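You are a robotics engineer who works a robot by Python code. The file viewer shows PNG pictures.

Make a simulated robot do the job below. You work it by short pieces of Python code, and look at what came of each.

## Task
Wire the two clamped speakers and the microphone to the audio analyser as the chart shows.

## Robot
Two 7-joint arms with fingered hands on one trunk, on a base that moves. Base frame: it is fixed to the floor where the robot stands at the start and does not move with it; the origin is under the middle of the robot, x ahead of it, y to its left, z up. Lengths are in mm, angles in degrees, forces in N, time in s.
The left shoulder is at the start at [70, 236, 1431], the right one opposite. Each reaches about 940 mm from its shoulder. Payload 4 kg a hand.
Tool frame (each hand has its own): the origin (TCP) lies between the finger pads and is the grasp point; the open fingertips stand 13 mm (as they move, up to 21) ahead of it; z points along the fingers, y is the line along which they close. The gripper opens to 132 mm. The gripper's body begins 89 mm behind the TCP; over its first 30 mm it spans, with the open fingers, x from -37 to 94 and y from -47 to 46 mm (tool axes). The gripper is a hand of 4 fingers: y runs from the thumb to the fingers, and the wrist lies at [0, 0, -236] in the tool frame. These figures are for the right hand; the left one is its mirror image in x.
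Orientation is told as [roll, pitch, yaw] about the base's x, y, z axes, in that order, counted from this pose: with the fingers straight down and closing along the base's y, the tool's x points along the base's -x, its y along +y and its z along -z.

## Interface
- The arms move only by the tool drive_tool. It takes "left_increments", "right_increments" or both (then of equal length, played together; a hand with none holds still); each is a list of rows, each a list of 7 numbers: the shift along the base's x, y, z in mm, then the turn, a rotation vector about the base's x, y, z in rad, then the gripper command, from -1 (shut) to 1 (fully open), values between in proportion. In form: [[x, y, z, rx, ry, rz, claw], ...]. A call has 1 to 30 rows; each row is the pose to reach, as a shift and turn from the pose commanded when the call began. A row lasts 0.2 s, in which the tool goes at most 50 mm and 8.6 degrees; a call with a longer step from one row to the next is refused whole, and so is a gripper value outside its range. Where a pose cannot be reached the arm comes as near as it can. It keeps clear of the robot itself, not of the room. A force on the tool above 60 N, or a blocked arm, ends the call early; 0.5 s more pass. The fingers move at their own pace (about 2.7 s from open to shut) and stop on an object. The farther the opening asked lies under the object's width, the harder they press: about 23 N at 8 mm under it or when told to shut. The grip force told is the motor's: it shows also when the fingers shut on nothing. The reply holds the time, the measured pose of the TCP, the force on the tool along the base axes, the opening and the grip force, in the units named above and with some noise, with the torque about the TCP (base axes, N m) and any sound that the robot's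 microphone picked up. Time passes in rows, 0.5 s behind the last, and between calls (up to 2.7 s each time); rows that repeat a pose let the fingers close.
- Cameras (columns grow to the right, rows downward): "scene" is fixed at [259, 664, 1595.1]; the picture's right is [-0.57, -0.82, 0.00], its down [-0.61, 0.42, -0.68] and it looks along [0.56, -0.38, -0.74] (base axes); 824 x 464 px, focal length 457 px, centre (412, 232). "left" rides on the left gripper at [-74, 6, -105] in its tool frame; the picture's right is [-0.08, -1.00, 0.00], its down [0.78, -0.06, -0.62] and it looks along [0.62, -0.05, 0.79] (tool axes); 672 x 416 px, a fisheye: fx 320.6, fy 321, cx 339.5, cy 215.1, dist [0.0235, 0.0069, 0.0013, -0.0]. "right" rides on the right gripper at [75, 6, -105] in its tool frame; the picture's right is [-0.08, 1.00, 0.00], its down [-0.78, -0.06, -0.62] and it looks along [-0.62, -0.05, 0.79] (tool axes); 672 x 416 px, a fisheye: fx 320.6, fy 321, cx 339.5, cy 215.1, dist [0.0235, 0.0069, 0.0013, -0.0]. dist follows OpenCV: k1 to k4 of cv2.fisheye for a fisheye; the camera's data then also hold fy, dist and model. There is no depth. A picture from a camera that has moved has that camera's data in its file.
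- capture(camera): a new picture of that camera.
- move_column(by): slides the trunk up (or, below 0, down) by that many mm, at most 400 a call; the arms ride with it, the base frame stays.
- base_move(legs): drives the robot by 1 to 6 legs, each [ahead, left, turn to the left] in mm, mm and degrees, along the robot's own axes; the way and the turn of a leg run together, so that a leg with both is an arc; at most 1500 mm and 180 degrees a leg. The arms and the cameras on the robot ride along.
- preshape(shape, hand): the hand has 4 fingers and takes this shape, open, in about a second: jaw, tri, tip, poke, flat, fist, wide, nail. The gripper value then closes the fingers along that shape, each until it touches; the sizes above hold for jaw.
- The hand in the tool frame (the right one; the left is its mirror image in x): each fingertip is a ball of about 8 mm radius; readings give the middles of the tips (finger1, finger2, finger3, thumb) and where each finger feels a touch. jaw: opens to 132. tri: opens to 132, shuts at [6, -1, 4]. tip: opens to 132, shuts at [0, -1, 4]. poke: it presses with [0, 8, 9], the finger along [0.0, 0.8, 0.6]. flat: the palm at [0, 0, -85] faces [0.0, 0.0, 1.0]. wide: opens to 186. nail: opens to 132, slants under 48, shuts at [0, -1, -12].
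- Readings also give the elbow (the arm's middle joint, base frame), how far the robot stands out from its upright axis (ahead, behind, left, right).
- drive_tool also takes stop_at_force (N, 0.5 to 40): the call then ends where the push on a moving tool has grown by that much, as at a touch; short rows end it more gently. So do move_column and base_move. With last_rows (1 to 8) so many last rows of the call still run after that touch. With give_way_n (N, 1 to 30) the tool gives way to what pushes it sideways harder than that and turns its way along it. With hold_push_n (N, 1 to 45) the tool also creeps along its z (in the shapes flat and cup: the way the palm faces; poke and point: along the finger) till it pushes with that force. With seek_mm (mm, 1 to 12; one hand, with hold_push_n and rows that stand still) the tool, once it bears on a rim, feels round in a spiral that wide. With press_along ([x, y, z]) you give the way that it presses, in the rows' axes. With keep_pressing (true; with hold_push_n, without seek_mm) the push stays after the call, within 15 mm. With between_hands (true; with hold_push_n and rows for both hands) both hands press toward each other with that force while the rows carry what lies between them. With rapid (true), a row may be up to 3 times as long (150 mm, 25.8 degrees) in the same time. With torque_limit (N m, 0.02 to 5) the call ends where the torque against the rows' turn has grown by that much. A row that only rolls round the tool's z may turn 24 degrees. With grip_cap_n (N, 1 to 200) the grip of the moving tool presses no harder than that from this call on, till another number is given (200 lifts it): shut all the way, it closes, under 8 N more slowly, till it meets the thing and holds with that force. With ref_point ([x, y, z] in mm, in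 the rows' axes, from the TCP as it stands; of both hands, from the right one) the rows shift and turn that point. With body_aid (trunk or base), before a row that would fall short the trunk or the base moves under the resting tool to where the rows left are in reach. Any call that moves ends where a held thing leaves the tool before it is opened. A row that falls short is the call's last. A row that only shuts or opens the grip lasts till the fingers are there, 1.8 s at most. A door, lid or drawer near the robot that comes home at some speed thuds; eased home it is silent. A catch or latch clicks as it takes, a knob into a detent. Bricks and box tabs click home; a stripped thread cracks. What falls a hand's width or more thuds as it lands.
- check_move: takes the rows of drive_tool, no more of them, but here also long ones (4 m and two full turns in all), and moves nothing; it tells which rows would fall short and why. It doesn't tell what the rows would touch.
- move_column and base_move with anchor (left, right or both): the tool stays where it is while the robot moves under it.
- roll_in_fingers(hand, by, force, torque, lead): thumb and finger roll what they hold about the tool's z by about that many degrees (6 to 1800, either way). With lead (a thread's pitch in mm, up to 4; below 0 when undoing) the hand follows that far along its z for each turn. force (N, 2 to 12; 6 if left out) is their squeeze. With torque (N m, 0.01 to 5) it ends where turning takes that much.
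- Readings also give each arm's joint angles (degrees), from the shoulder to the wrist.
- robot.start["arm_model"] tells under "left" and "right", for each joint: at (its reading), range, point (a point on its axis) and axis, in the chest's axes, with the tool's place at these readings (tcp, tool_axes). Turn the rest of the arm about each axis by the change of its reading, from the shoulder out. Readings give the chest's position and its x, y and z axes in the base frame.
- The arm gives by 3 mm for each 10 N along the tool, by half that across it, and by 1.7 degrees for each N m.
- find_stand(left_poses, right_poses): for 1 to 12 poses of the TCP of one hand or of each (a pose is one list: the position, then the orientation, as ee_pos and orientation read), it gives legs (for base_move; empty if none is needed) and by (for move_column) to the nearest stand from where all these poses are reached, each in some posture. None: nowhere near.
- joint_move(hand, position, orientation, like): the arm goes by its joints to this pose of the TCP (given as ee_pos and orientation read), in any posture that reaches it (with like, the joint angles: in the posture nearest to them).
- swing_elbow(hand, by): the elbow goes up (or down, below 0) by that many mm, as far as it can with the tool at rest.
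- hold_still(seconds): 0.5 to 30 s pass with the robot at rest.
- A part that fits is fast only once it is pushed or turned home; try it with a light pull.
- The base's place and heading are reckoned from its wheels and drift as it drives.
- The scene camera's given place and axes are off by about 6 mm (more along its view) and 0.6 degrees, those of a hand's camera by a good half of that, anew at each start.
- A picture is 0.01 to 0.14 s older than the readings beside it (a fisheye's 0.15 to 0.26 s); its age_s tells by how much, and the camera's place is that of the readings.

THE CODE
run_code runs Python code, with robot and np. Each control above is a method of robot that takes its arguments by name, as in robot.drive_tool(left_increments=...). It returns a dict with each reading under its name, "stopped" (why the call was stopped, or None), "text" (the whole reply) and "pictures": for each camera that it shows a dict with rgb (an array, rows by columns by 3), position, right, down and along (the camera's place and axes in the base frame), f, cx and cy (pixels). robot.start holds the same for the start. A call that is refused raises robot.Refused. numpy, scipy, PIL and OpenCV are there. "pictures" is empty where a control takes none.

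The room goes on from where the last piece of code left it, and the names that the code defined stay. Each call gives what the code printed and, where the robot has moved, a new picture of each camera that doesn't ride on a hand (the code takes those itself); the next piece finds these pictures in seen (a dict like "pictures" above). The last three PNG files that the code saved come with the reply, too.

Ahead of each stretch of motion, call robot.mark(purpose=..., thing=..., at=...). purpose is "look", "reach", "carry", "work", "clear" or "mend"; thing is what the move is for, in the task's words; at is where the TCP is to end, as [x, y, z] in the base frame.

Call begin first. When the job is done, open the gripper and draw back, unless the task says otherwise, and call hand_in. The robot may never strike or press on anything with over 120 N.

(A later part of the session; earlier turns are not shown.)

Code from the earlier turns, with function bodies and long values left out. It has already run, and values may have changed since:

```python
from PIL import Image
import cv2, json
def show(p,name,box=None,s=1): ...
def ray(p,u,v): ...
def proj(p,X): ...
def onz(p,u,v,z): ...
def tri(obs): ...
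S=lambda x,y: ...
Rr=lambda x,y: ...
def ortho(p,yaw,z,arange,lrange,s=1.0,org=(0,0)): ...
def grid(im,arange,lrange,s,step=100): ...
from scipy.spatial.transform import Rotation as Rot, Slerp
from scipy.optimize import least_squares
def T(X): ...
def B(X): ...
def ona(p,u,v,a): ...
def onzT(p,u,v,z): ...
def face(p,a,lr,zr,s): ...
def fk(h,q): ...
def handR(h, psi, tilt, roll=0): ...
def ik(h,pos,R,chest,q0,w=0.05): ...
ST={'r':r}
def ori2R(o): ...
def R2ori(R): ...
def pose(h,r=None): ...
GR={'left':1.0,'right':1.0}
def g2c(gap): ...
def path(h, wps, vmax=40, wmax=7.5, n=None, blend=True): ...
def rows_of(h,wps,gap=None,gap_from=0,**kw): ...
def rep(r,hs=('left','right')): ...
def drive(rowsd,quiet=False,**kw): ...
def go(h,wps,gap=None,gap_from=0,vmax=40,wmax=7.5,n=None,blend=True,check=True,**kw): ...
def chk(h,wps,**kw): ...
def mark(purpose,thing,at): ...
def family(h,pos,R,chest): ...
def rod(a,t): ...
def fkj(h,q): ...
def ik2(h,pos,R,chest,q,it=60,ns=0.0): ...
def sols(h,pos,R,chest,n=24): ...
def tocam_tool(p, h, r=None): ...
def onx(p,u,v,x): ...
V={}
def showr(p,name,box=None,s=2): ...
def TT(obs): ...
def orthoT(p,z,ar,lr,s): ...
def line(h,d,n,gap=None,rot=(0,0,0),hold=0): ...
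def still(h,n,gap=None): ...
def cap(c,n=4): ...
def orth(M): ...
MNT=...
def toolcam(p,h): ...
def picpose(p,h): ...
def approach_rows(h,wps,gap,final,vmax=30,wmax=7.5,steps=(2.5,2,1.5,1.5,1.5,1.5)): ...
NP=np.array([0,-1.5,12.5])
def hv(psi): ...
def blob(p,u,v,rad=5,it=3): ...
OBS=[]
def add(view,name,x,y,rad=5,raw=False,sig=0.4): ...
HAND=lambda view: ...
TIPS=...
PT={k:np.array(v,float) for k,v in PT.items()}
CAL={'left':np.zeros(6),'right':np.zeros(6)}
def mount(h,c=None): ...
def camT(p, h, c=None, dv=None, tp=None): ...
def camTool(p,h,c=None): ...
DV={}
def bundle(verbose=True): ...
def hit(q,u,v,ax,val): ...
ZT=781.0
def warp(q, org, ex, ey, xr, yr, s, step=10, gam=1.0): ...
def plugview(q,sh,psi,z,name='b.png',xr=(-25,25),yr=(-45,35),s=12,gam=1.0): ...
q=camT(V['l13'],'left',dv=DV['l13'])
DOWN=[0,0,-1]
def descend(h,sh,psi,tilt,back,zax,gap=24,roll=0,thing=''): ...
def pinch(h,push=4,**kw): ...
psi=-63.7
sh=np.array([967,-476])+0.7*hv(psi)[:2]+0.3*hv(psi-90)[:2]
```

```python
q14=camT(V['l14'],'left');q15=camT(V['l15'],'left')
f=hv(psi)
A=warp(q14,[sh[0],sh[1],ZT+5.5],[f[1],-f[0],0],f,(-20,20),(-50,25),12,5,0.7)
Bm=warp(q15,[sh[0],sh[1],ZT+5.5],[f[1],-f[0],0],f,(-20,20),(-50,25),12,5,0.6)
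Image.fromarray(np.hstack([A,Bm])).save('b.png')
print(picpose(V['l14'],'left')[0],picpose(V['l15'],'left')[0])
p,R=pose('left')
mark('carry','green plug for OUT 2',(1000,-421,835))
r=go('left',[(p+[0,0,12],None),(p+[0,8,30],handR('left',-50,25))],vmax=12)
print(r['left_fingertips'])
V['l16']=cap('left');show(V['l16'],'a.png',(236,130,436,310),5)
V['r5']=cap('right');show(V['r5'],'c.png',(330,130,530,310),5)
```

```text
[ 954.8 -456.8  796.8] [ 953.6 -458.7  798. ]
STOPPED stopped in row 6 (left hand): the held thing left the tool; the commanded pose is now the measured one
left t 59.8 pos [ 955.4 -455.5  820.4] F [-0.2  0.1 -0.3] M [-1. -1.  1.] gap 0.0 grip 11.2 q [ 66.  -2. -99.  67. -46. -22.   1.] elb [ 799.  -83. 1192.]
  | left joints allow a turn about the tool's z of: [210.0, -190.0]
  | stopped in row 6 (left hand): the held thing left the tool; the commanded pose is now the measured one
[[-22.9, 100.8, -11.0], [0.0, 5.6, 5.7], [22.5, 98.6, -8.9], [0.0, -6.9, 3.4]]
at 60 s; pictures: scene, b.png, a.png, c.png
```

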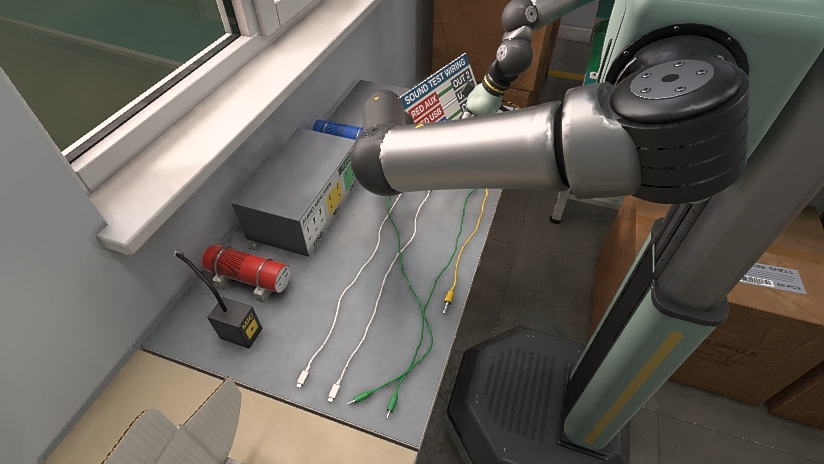

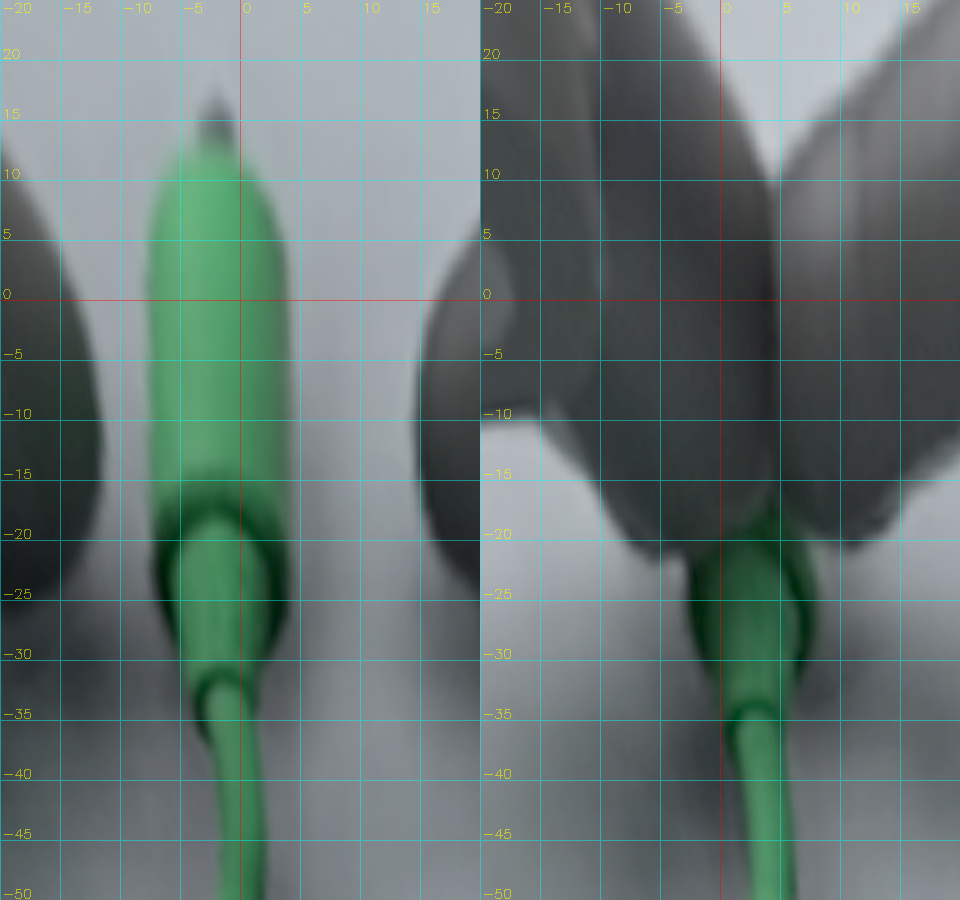

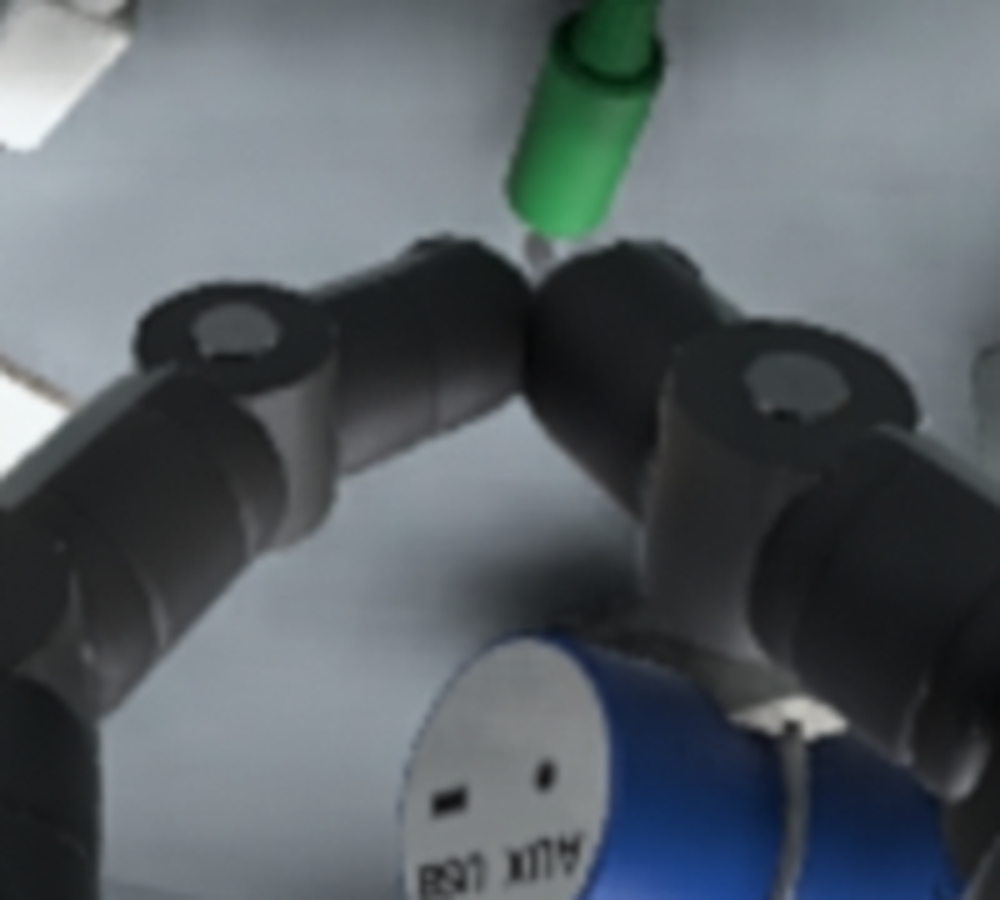

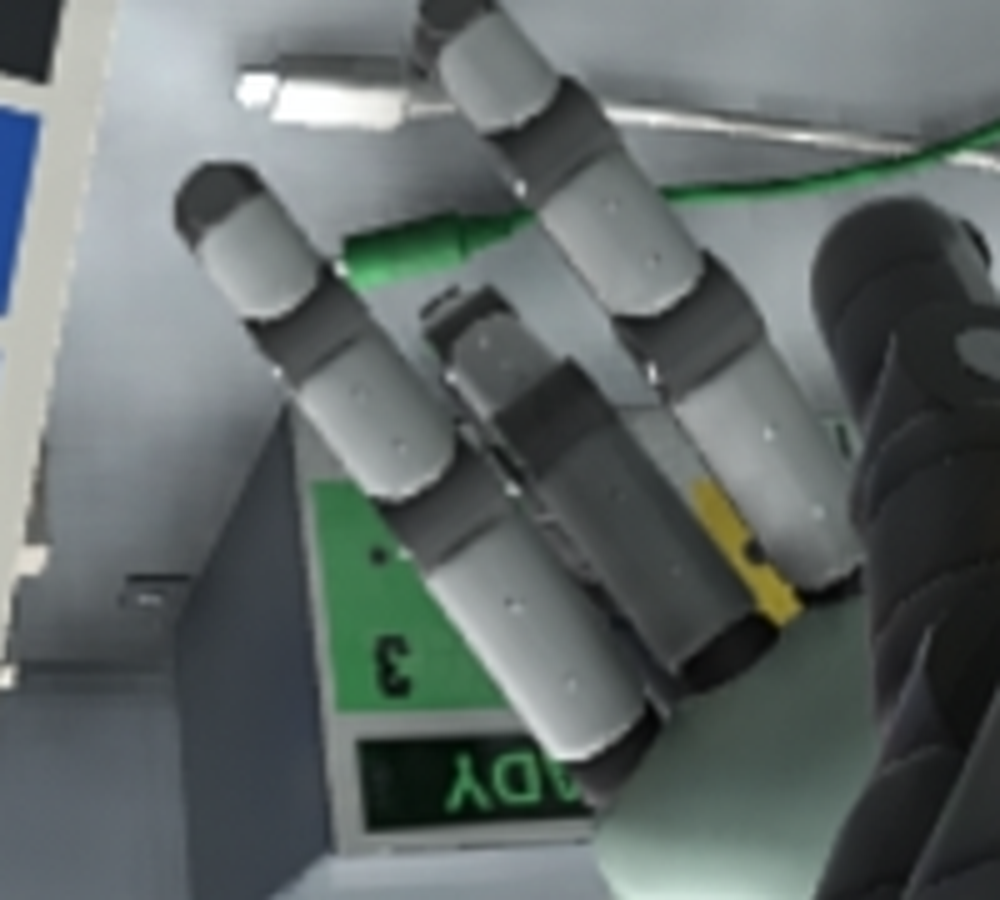

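```python
q=camT(V['l16'],'left');plugview(q,sh,psi,ZT+5.5,'b.png')
mark('mend','green plug for OUT 2',pose('left')[0])
ST['r']=robot.preshape(shape='nail',hand='left');GR['left']=1.0
Rn=handR('left',-64,18,-4.5)
print('spare/thumb height',(Rn@[0,100,0])[2],(Rn@[0,-20,0])[2])
p,R=pose('left')
rows=rows_of('left',[(np.array([958,-461,812.]),Rn)],gap=21,n=8);rows+=[rows[-1]]*3
r=drive({'left':rows})
print(r['left_fingertips'])
V['l17']=cap('left');show(V['l17'],'a.png',(186,100,486,330),4.4)
V['r6']=cap('right');show(V['r6'],'c.png',(330,130,530,310),5)
```

```text
spare/thumb height 7.845909572784494 -1.5691819145568988
left t 63.4 pos [ 957.4 -461.   811.1] F [-0.2  0.2  0.6] M [-0.  3.  2.] gap 23.0 grip 3.1 q [ 68. -11. -99.  48. -54.  -7.  -8.] elb [ 792. -135. 1203.]
  | left joints allow a turn about the tool's z of: [200.0, -210.0]
[[-23.0, 101.7, -11.9], [-0.2, 16.8, -11.5], [22.9, 102.7, -11.6], [0.0, -23.5, -13.4]]
at 63 s; pictures: scene, b.png, a.png, c.png
```

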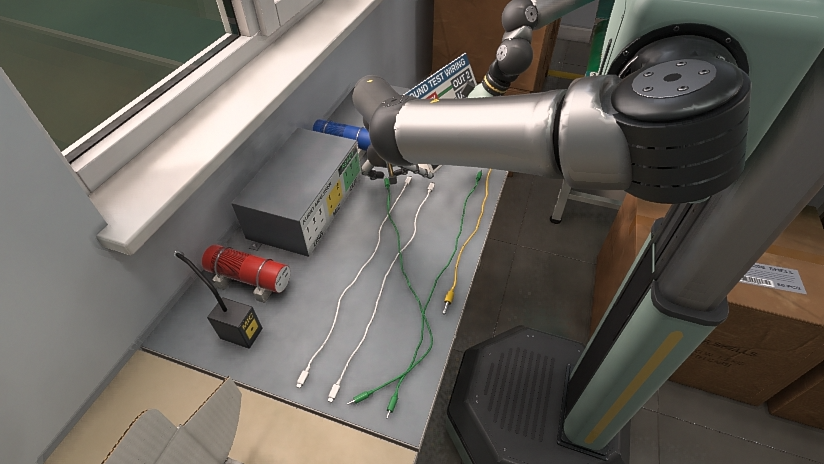

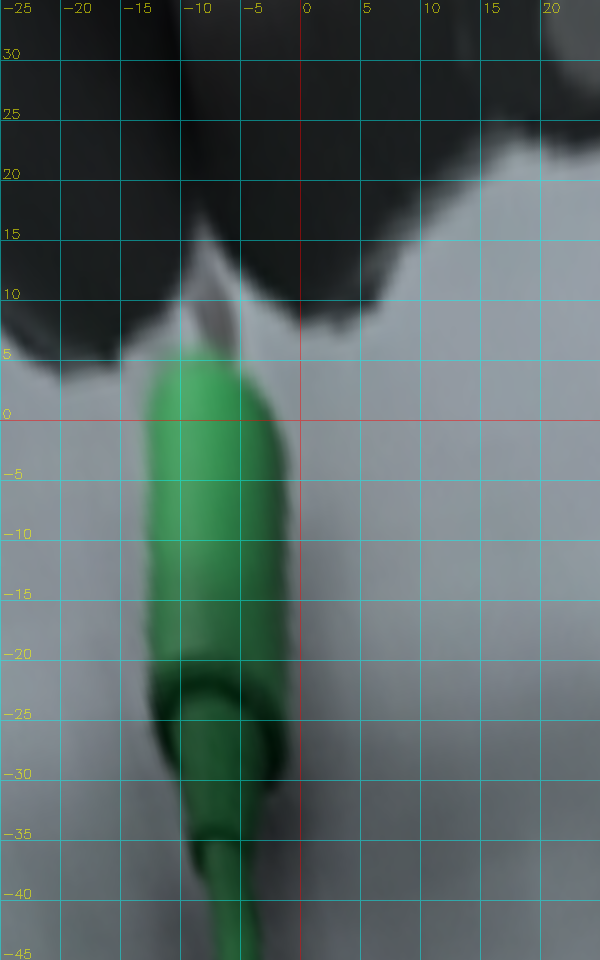

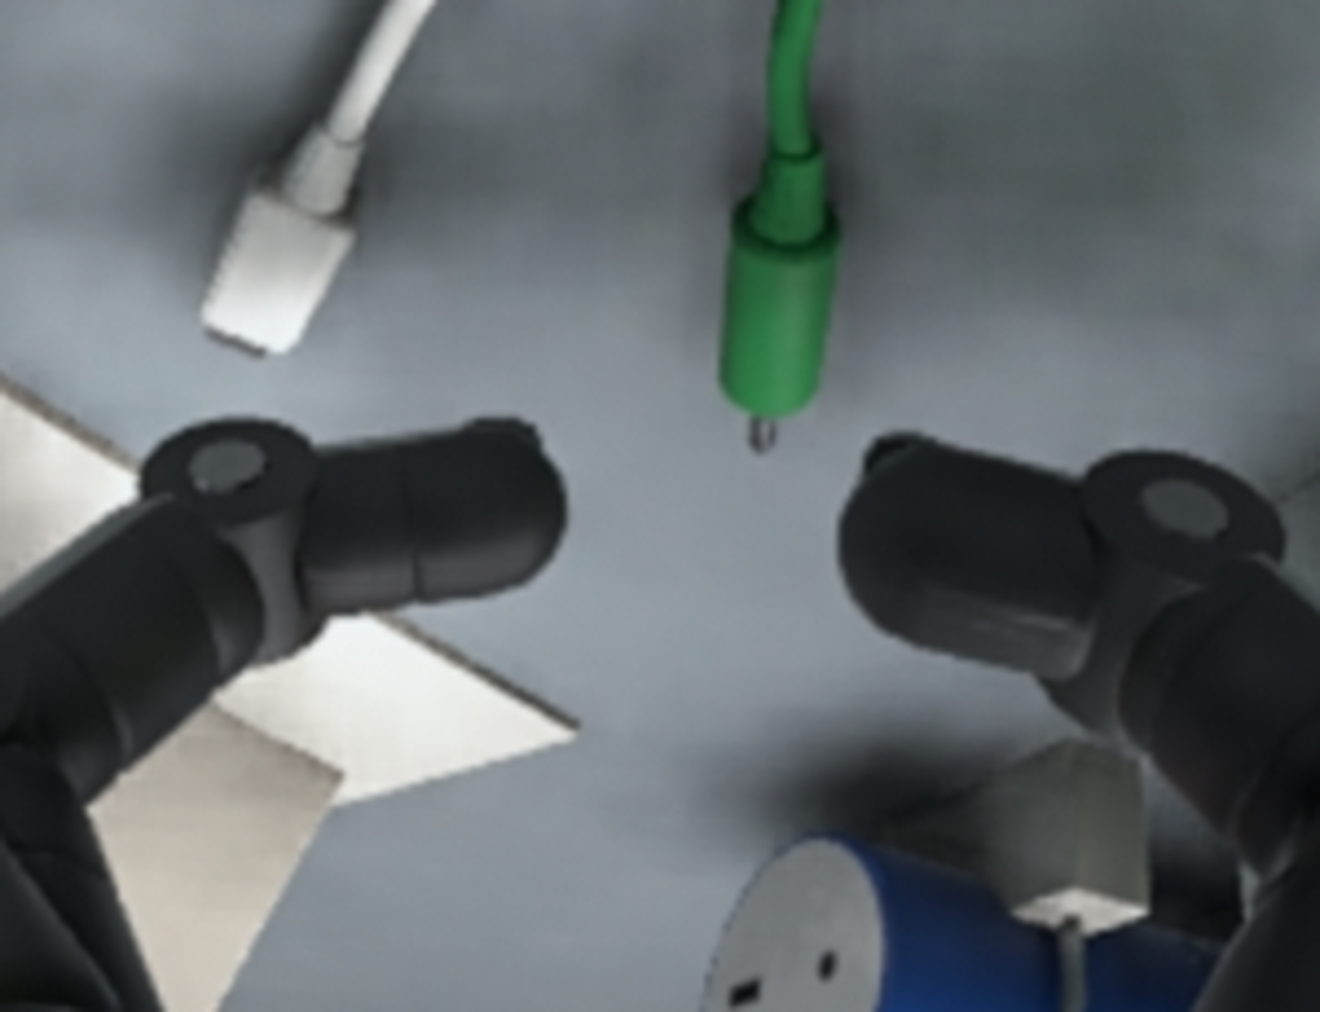

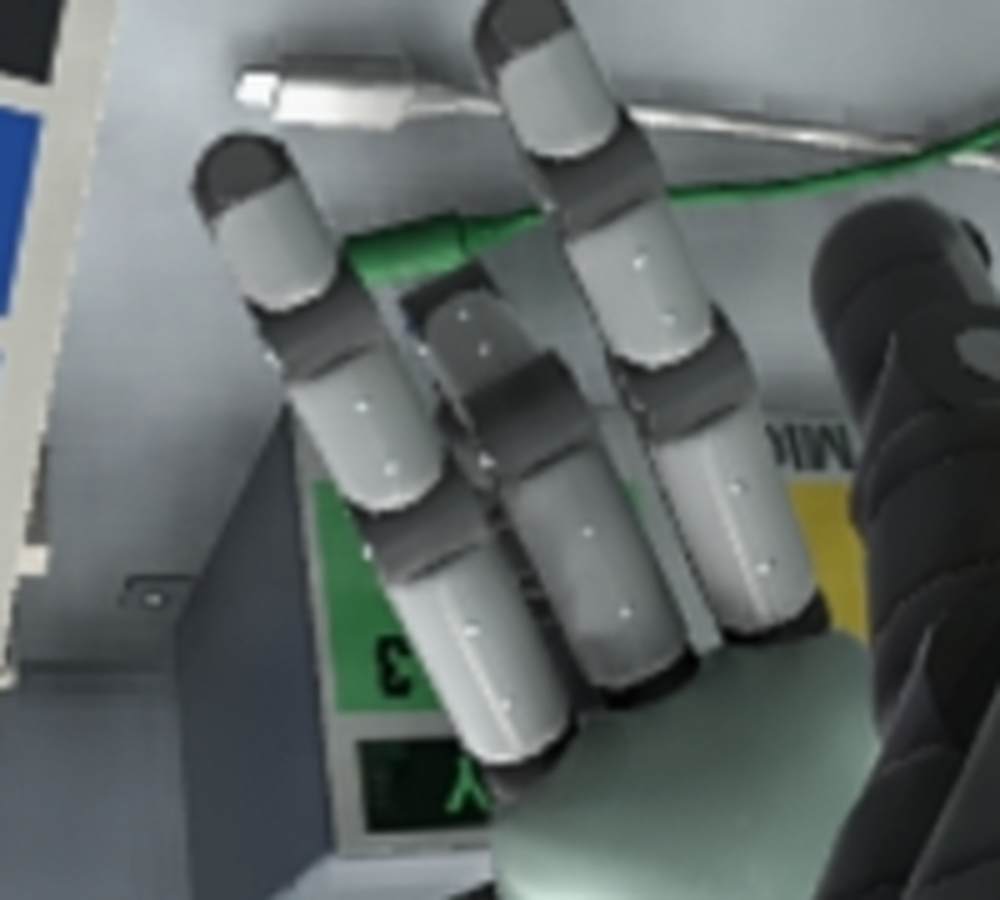

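```python
q=camT(V['l17'],'left',tp=None)
print(picpose(V['l17'],'left')[0],pose('left')[0])
sh2=sh-2*hv(psi)[:2]-7*hv(psi-90)[:2]
plugview(q,sh2,psi,ZT+5.5,'b.png')
qt=camTool(V['l17'],'left')
N=lambda x,y:(186+x/4.4-0.39,100+y/4.4-0.39)
for nm,uv,x in [('fDIP',(226,465),-9.5),('tDIP',(1184,508),-11),('fball',(487,510),0),('tball',(932,545),0),('fnail',(520,420),-5),('tnail',(893,436),-6)]: print(nm,hit(qt,*N(*uv),0,x))
```

```text
[ 957.8 -460.1  811.2] [ 957.4 -461.   811.1]
fDIP [ -9.5  37.6 -20.1]
tDIP [-11.  -40.1 -20.4]
fball [  0.   17.4 -11.9]
tball [  0.  -21.6 -13.3]
fnail [-5.  15.2 -5.2]
tnail [ -6.  -18.1  -5.6]
at 63 s; pictures: b.png
```

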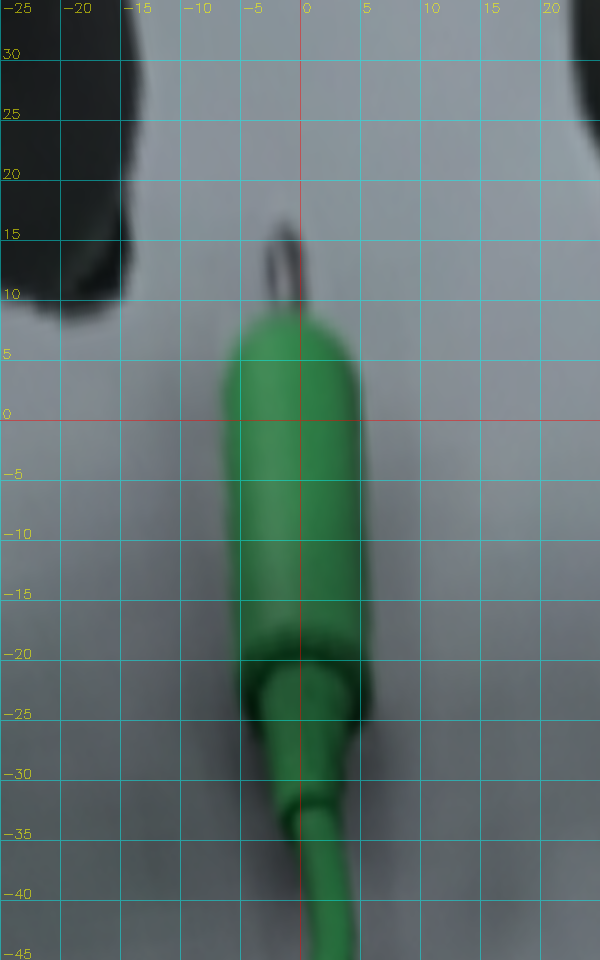

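```python
NP=np.array([0,-2.3,-8.0])
SG={'left':-1,'right':1}   # sign of roll that lifts the spare fingers
def descend(h,sh,psi,tilt,back,zax,gap=21,roll=0,thing='',via=True):
    R=handR(h,psi,tilt,roll);gp=np.array([sh[0],sh[1],zax])-back*hv(psi);tgt=gp-R@NP
    low=min((R@np.array(c))[2] for c in [(6,-19,-4.5),(-6,-19,-4.5),(5,15,-4.5),(-5,15,-4.5)]);tgt[2]=ZT-low
    mark('reach',thing,tgt)
    rows=approach_rows(h,([(tgt+[0,0,15],R)] if via else [])+[(tgt+[0,0,5],R)],gap,(0,0,-1),vmax=12,steps=(2,1.5,1.5,1.5,1.5,1.5))
    print('expected z',tgt)
    return drive({h:rows},stop_at_force=2.5)
sh=sh2+1.5*hv(psi)[:2]-0.8*hv(psi-90)[:2];psi=-61.5
r=descend('left',sh,psi,18,17,ZT+5.5,roll=-4.7,thing='green plug for OUT 2')
V['l18']=cap('left');show(V['l18'],'a.png',(236,130,436,310),5)
r=pinch('left',3,grip_cap_n=5)
V['l19']=cap('left');show(V['l19'],'b.png',(236,130,436,310),5)
```

```text
expected z [ 964.3 -461.5  780.1]
STOPPED stopped in row 10 (left hand): the force on the tool changed by as much as was asked; the commanded pose now lies on the row's line, as far along as the tool got
left t 66.2 pos [ 964.1 -462.5  780.5] F [-0.3 -0.8  1.7] M [ 0. 11.  3.] gap 20.5 grip 0.0 q [  64.  -14. -101.   38.  -50.   -4.  -10.] elb [ 778. -157. 1188.]
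  | left_touch: [[-27.3, 107.0, -9.2], -, -, -]
  | left joints allow a turn about the tool's z of: [200.0, -190.0]
  | stopped in row 10 (left hand): the force on the tool changed by as much as was asked; the commanded pose now lies on the row's line, as far along as the tool got
left t 68.2 pos [ 963.6 -461.7  780.6] F [0.4 0.5 3.5] M [-8. 37.  3.] gap 5.8 grip 4.9 q [  64.  -15. -101.   37.  -51.   -3.  -11.] elb [ 779. -158. 1192.]
  | left_touch: [[-27.9, 107.0, -7.0], [0.9, 4.0, -6.7], -, [0.6, -6.9, -8.5]]
  | left joints allow a turn about the tool's z of: [200.0, -190.0]
[[-22.5, 98.5, -8.5], [0.7, 9.0, -10.8], [23.0, 84.6, 1.5], [-0.1, -14.3, -12.9]]
at 68 s; pictures: scene, a.png, b.png
```

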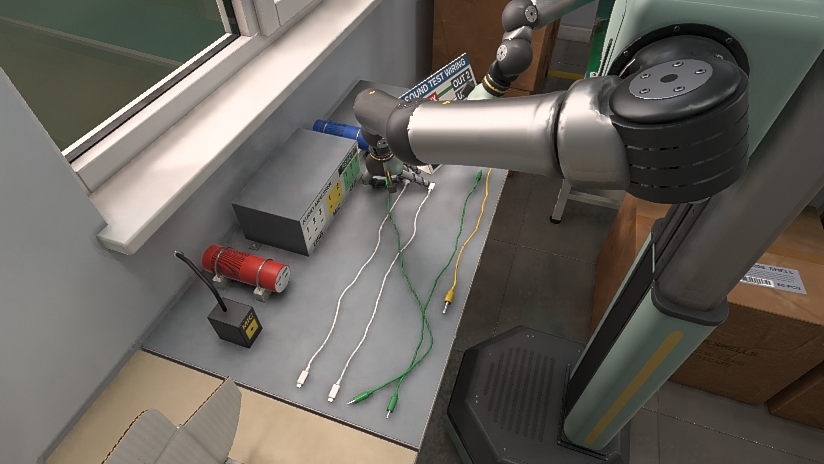

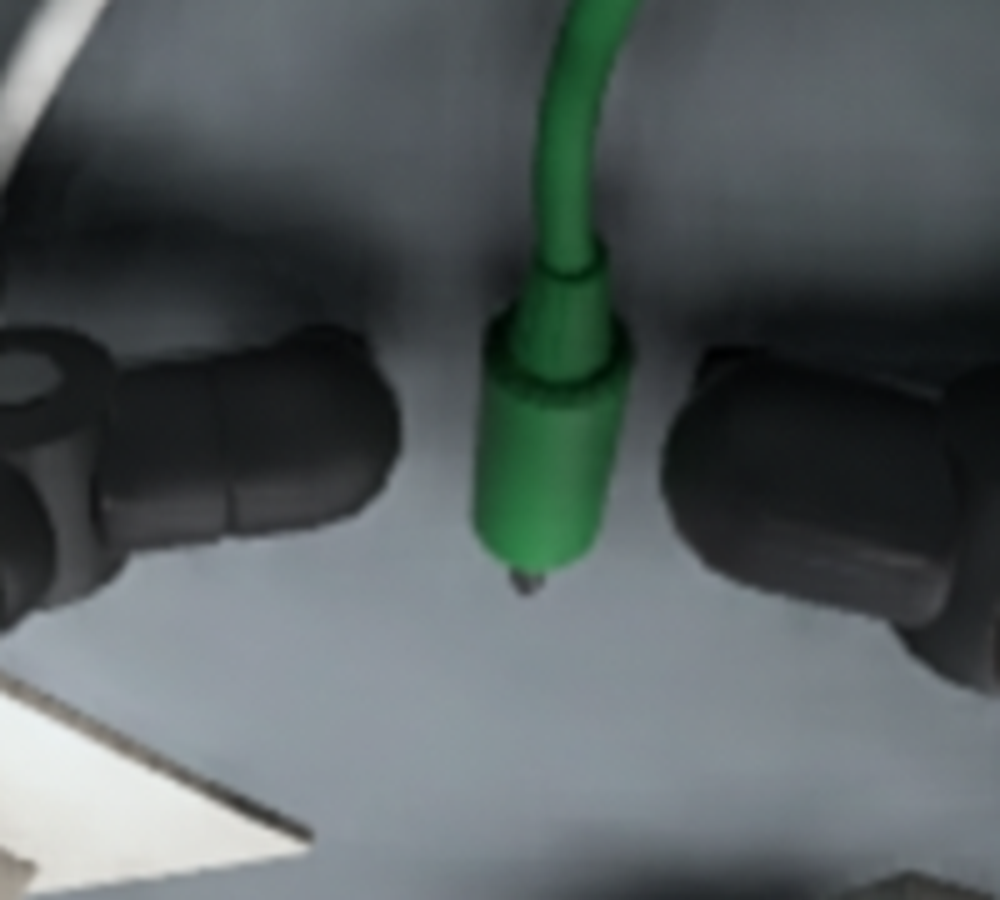

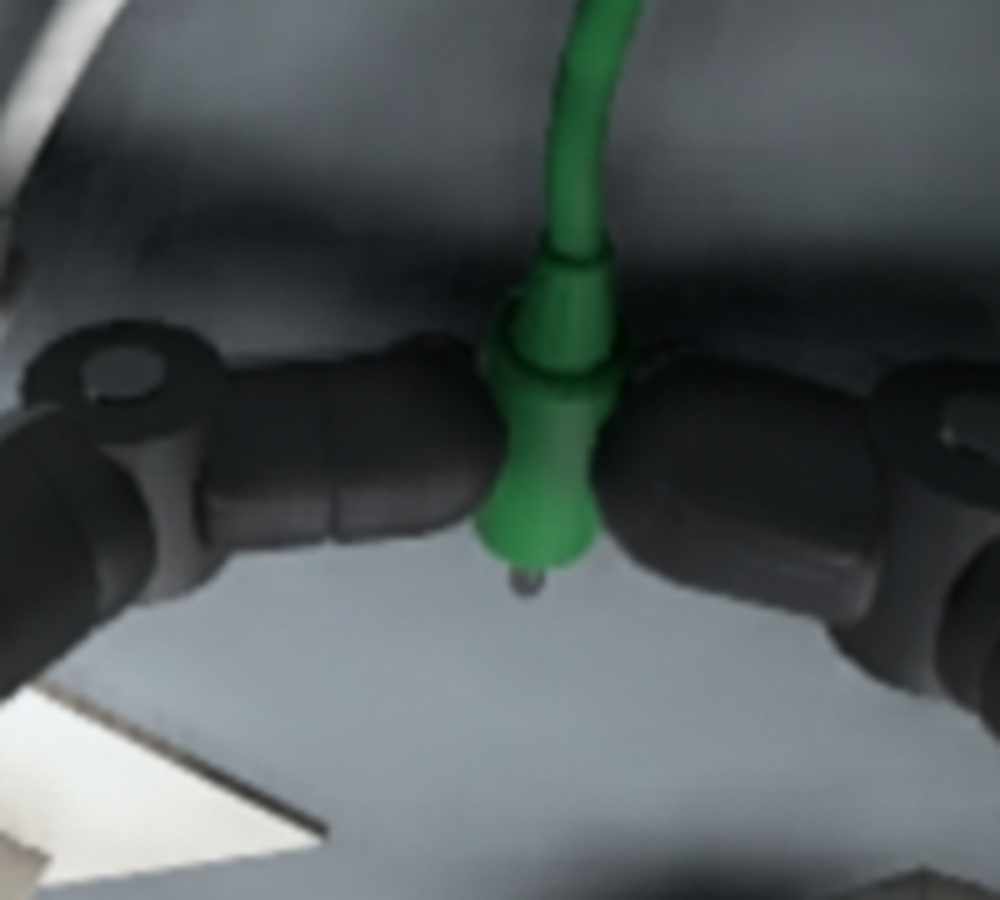

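```python
mark('carry','green plug for OUT 2',(1005,-421,820))
r=drive({'left':line('left',(0,0,28),4)})
print(r['left_fingertips'])
V['l20']=cap('left');show(V['l20'],'a.png',(236,130,436,310),5)
V['r7']=cap('right');show(V['r7'],'c.png',(330,60,530,260),5)
```

```text
left t 69.5 pos [ 964.9 -460.7  807.2] F [ 0.5 -0.1 -0.6] M [-2. -3. -1.] gap 5.7 grip 4.4 q [ 67. -12. -99.  45. -53.  -7.  -8.] elb [ 792. -141. 1200.]
  | left_touch: [-, [1.2, 3.7, -7.1], -, [0.8, -6.8, -7.0]]
  | left joints allow a turn about the tool's z of: [200.0, -200.0]
[[-23.3, 89.8, -2.7], [0.7, 9.0, -10.8], [22.8, 82.3, 0.8], [-0.1, -14.3, -12.9]]
at 70 s; pictures: scene, a.png, c.png
```

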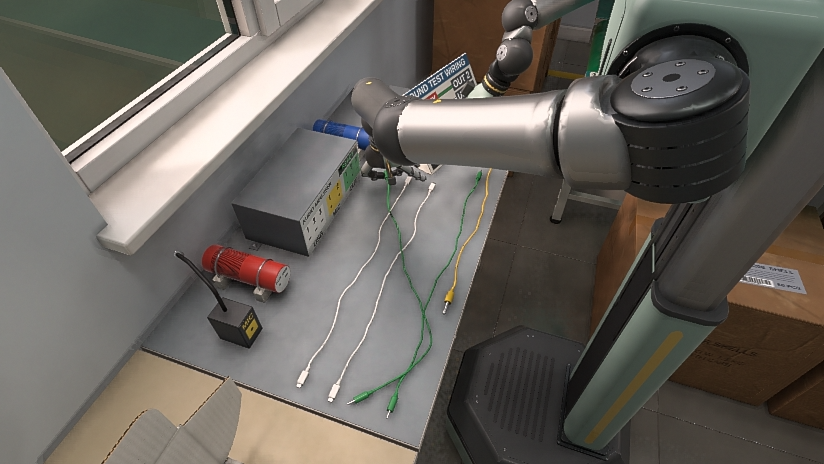

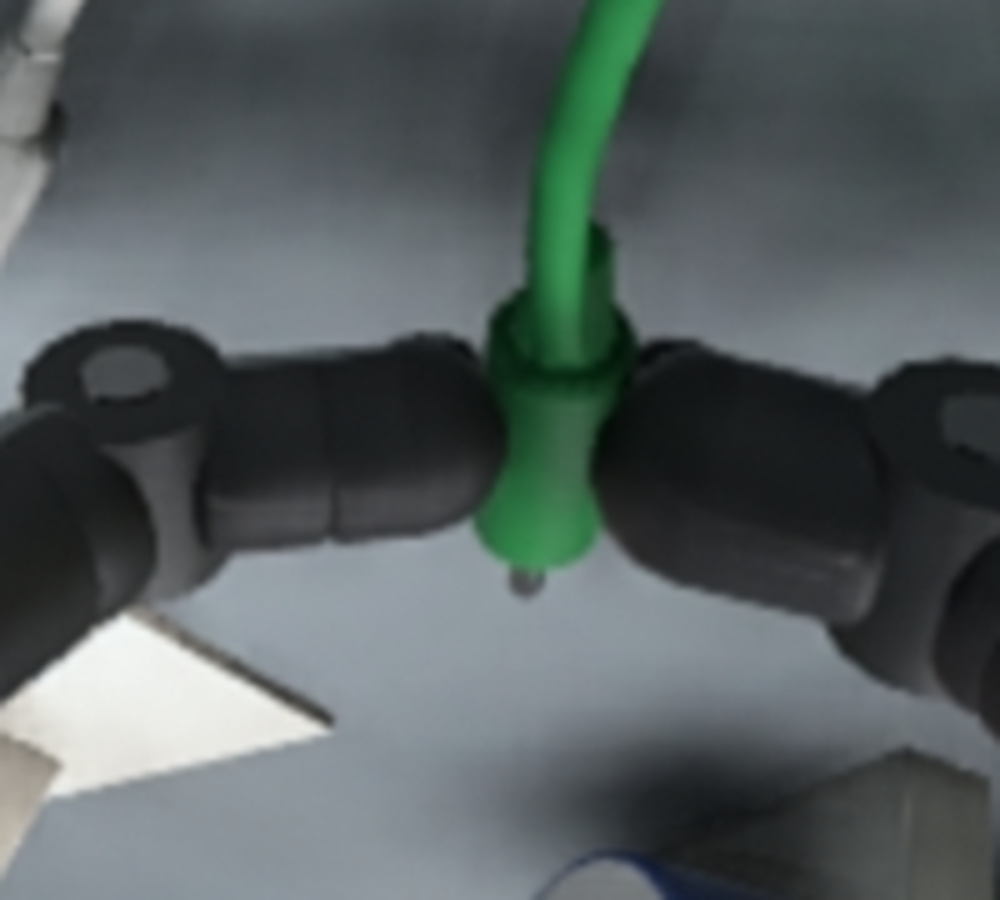

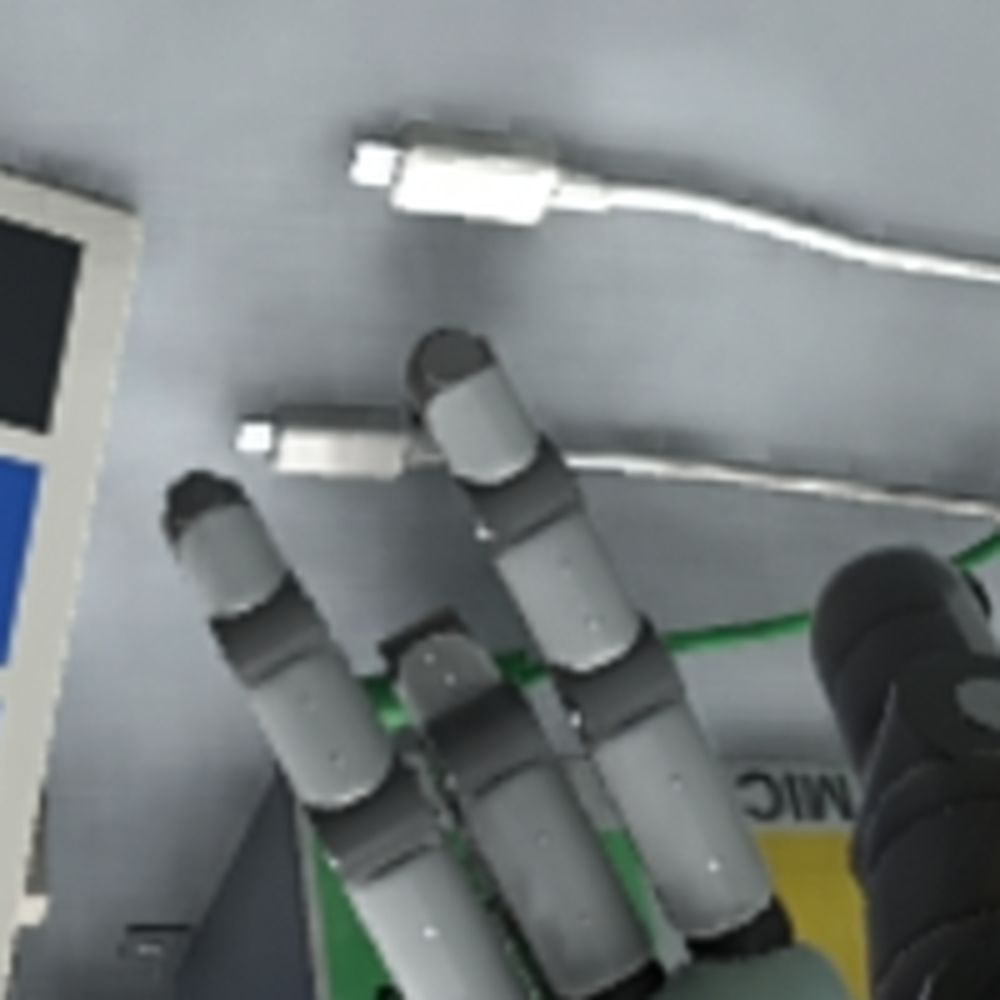

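```python
Z5=lambda x,y,ox=236,oy=130,s=5:(ox+(x+0.5)/s-0.5,oy+(y+0.5)/s-0.5)
def fitplug(h,p,feats,axis_pt,dir0,sig_pt=0.8,sig_dir=1.5):
    # feats: list of (distance behind the very tip, (u,v), sigma px); all in tool frame
    q=camTool(p,h);dir0=np.array(dir0)/np.linalg.norm(dir0)
    def un(x):
        d=dir0+np.array([0,x[3],0])+x[4]*np.cross(dir0,[0,1,0]);return x[:3],d/np.linalg.norm(d)
    def f(x):
        tip,d=un(x);res=[(proj(q,tip-s*d)-uv)/sg for s,uv,sg in feats]
        e=np.array(axis_pt)-tip;e=e-(e@d)*d
        return np.r_[np.concatenate(res),e/sig_pt,x[3]/np.radians(4),x[4]/np.radians(sig_dir)]
    s=least_squares(f,np.r_[np.array(axis_pt)+30*dir0,0,0]);tip,d=un(s.x)
    print('tip',tip,'yaw/pitch dev',np.degrees(s.x[3:]),'res',s.fun,'tip ahead of pinch',round((tip-axis_pt)@d,1));return tip,d
Rpick=handR('left',psi,18,-4.7)
d0=Rpick.T@hv(psi)
tip,dd=fitplug('left',V['l20'],[(1.75,Z5(527,581),0.4),(40,Z5(561,340),1.0),(14,Z5(537,520),1.2)],np.array([0,-2,-6.0]),d0)
def insR(h,d,roll=0,yaw=0.3):
    # hand orientation that puts tool-direction d along the socket's axis
    n=hv(yaw);y=np.array([0,1.,0]);y=y-(y@d)*d;y/=np.linalg.norm(y)
    yw=np.array([-n[1],n[0],0])*(1 if h=='right' else -1)
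    yw=Rot.from_rotvec(n*np.radians(roll)).apply(yw)
    return np.stack([n,yw,np.cross(n,yw)],1)@np.stack([d,y,np.cross(d,y)],1).T
Ri=insR('left',dd,-12)
def handpts(R,o,sq=True):
    y=78 if sq else 101;z=4 if sq else -11
    return {k:np.round(o+R@np.array(v,float)) for k,v in {'spF':(23,y,z),'spR':(-23,y,z),'spPIP':(23,58,-42),'knuckle':(23,35,-89),'tDIP':(0,-32,-20),'fDIP':(0,30,-20)}.items()}
pre=PT['out2']-[10,0,0]-Ri@tip
print(pre,handpts(Ri,PT['out2']+[14,0,0]-Ri@tip))
w=[(pre+[-25,-8,2],insR('left',dd,-10,-12)),(pre,Ri)]
chk('left',w,vmax=25,wmax=7)
```

```text
tip [30.9 -2.2  4.1] yaw/pitch dev [-0.5  0.1] res [ 0.   0.2  0.1  0.1 -0.1 -0.7  0.  -0.1 -0.  -0.1  0.1] tip ahead of pinch 32.5
[1003.4 -424.5  819. ] {'spF': array([1050., -500.,  839.]), 'spR': array([1006., -503.,  824.]), 'spPIP': array([1036., -471.,  877.]), 'knuckle': array([1021., -440.,  916.]), 'tDIP': array([1021., -389.,  831.]), 'fDIP': array([1021., -450.,  844.])}
12 every row is in reach
left fingertips at the last pose, as now bent (base frame): [[1094.0, 166.0, 833.0], [1061.0, 243.0, 831.0], [1124.0, 200.0, 843.0], [1047.0, 262.0, 828.0]]
at 70 s; pictures: scene
```

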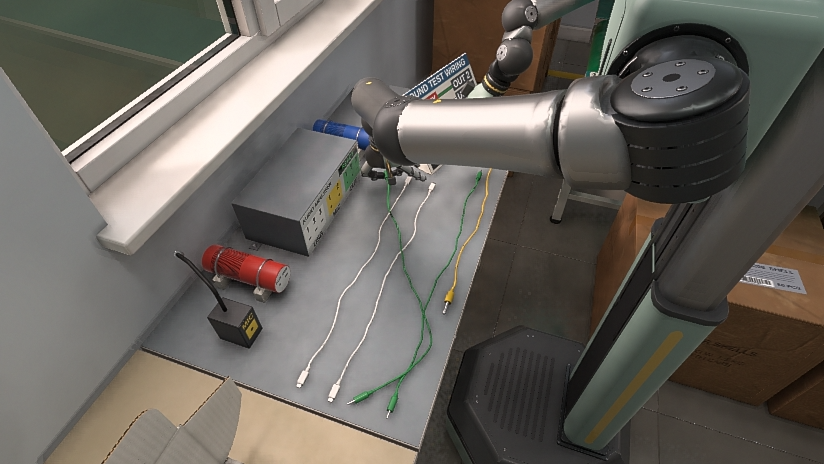

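```python
qt=camTool(V['l10'],'left')
print('spare PIP',hit(qt,*Rr(266,401),0,-33),'DIP',hit(qt,*Rr(291,298),0,-32))
Ri=insR('left',dd,2)
pre=PT['out2']-[10,0,0]-Ri@tip
w=[(pre+[-25,-8,2],insR('left',dd,0,-12)),(pre,Ri)]
mark('carry','green plug for OUT 2',pre)
r=go('left',w,vmax=25,wmax=7)
print(r['left_fingertips'])
V['l21']=cap('left');show(V['l21'],'a.png',None,2);show(V['l21'],'b.png',(236,130,436,310),5)
```

```text
spare PIP [-33.   54.7 -51.3] DIP [-32.   67.5 -21.7]
left t 72.3 pos [1003.2 -423.3  819.7] F [-0.5 -0.9 -0.8] M [ 2. -0. -3.] gap 5.2 grip 3.2 q [ 62. -19. -85.  35. -62. -41.  42.] elb [ 768. -187. 1194.]
  | left_touch: [-, [-0.4, 4.5, -4.0], -, [-0.9, -8.4, -4.4]]
  | left joints allow a turn about the tool's z of: [70.0, -150.0]
[[-22.4, 94.2, -5.2], [0.7, 9.0, -10.8], [23.7, 89.9, -3.4], [-0.1, -14.3, -12.9]]
at 72 s; pictures: scene, a.png, b.png
```

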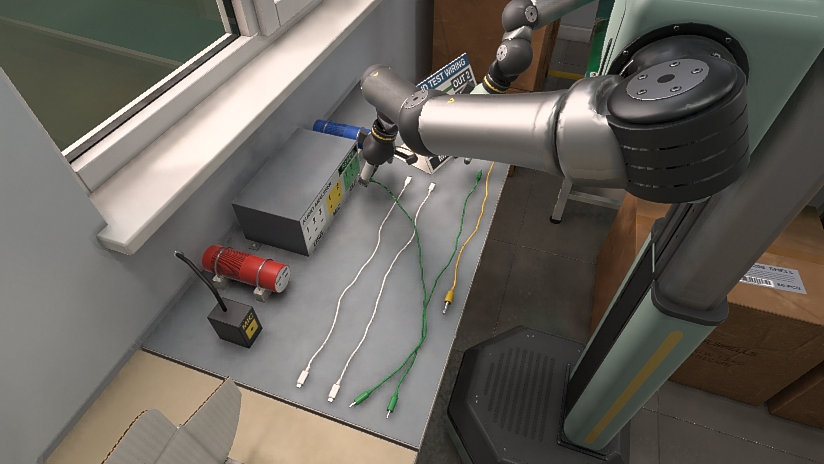

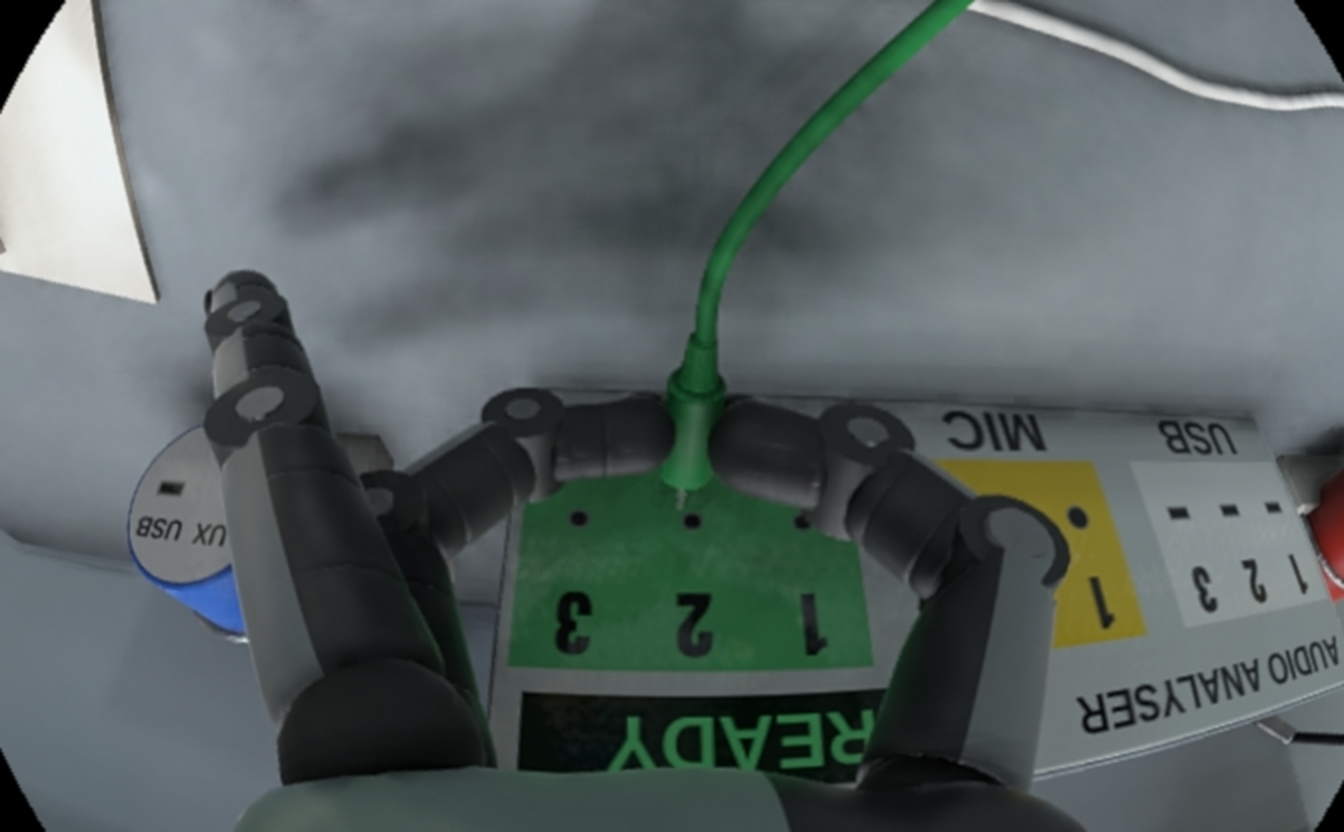

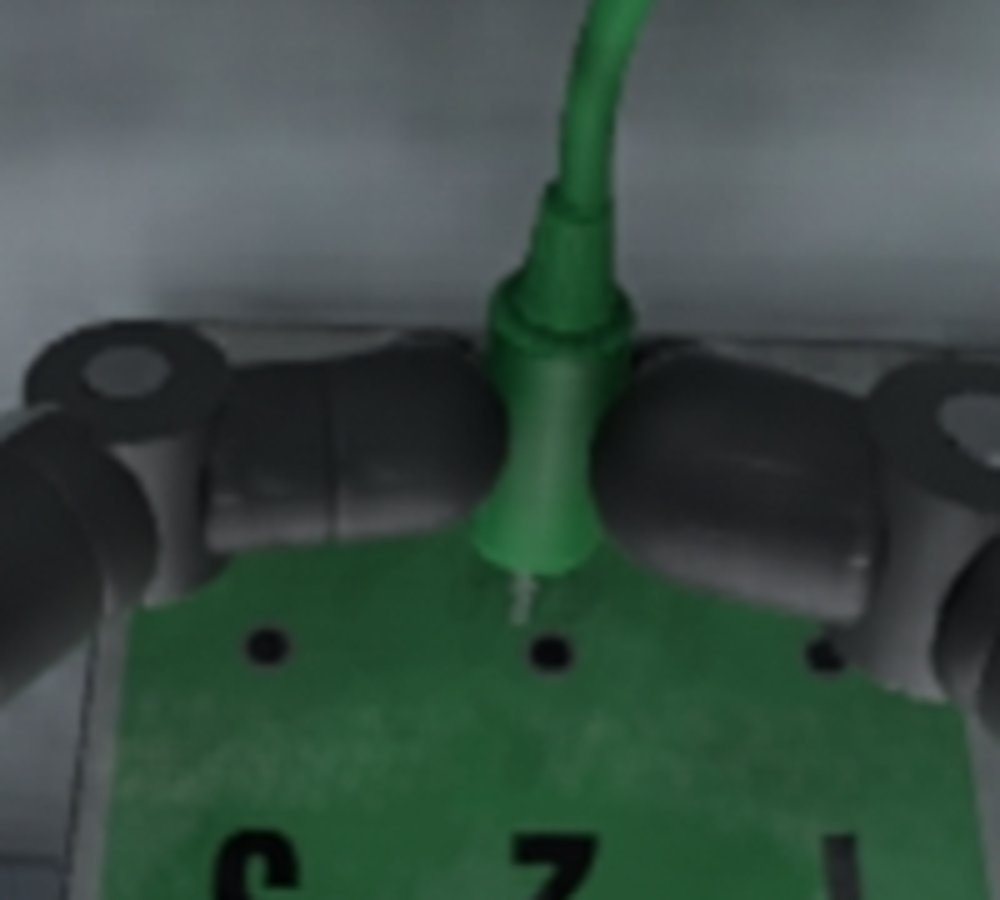

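```python
mark('work','green plug for OUT 2',pre)
r=drive({'left':still('left',3)},grip_cap_n=14)
print(r['left_fingertips'])
V['l22']=cap('left',8);show(V['l22'],'b.png',(276,150,416,290),8)
```

```text
left t 73.4 pos [1003.3 -423.3  819.7] F [-0.2 -0.6 -0.3] M [-2. -1. -3.] gap 3.9 grip 6.0 q [ 62. -19. -85.  35. -62. -41.  42.] elb [ 768. -187. 1194.]
  | left_touch: [-, [-0.1, 4.0, -2.5], -, [-0.9, -7.9, -3.8]]
  | left joints allow a turn about the tool's z of: [70.0, -150.0]
[[-23.1, 86.3, 0.5], [0.5, 9.0, -10.3], [22.4, 78.1, 2.9], [0.1, -13.9, -12.0]]
at 73 s; pictures: scene, b.png
```

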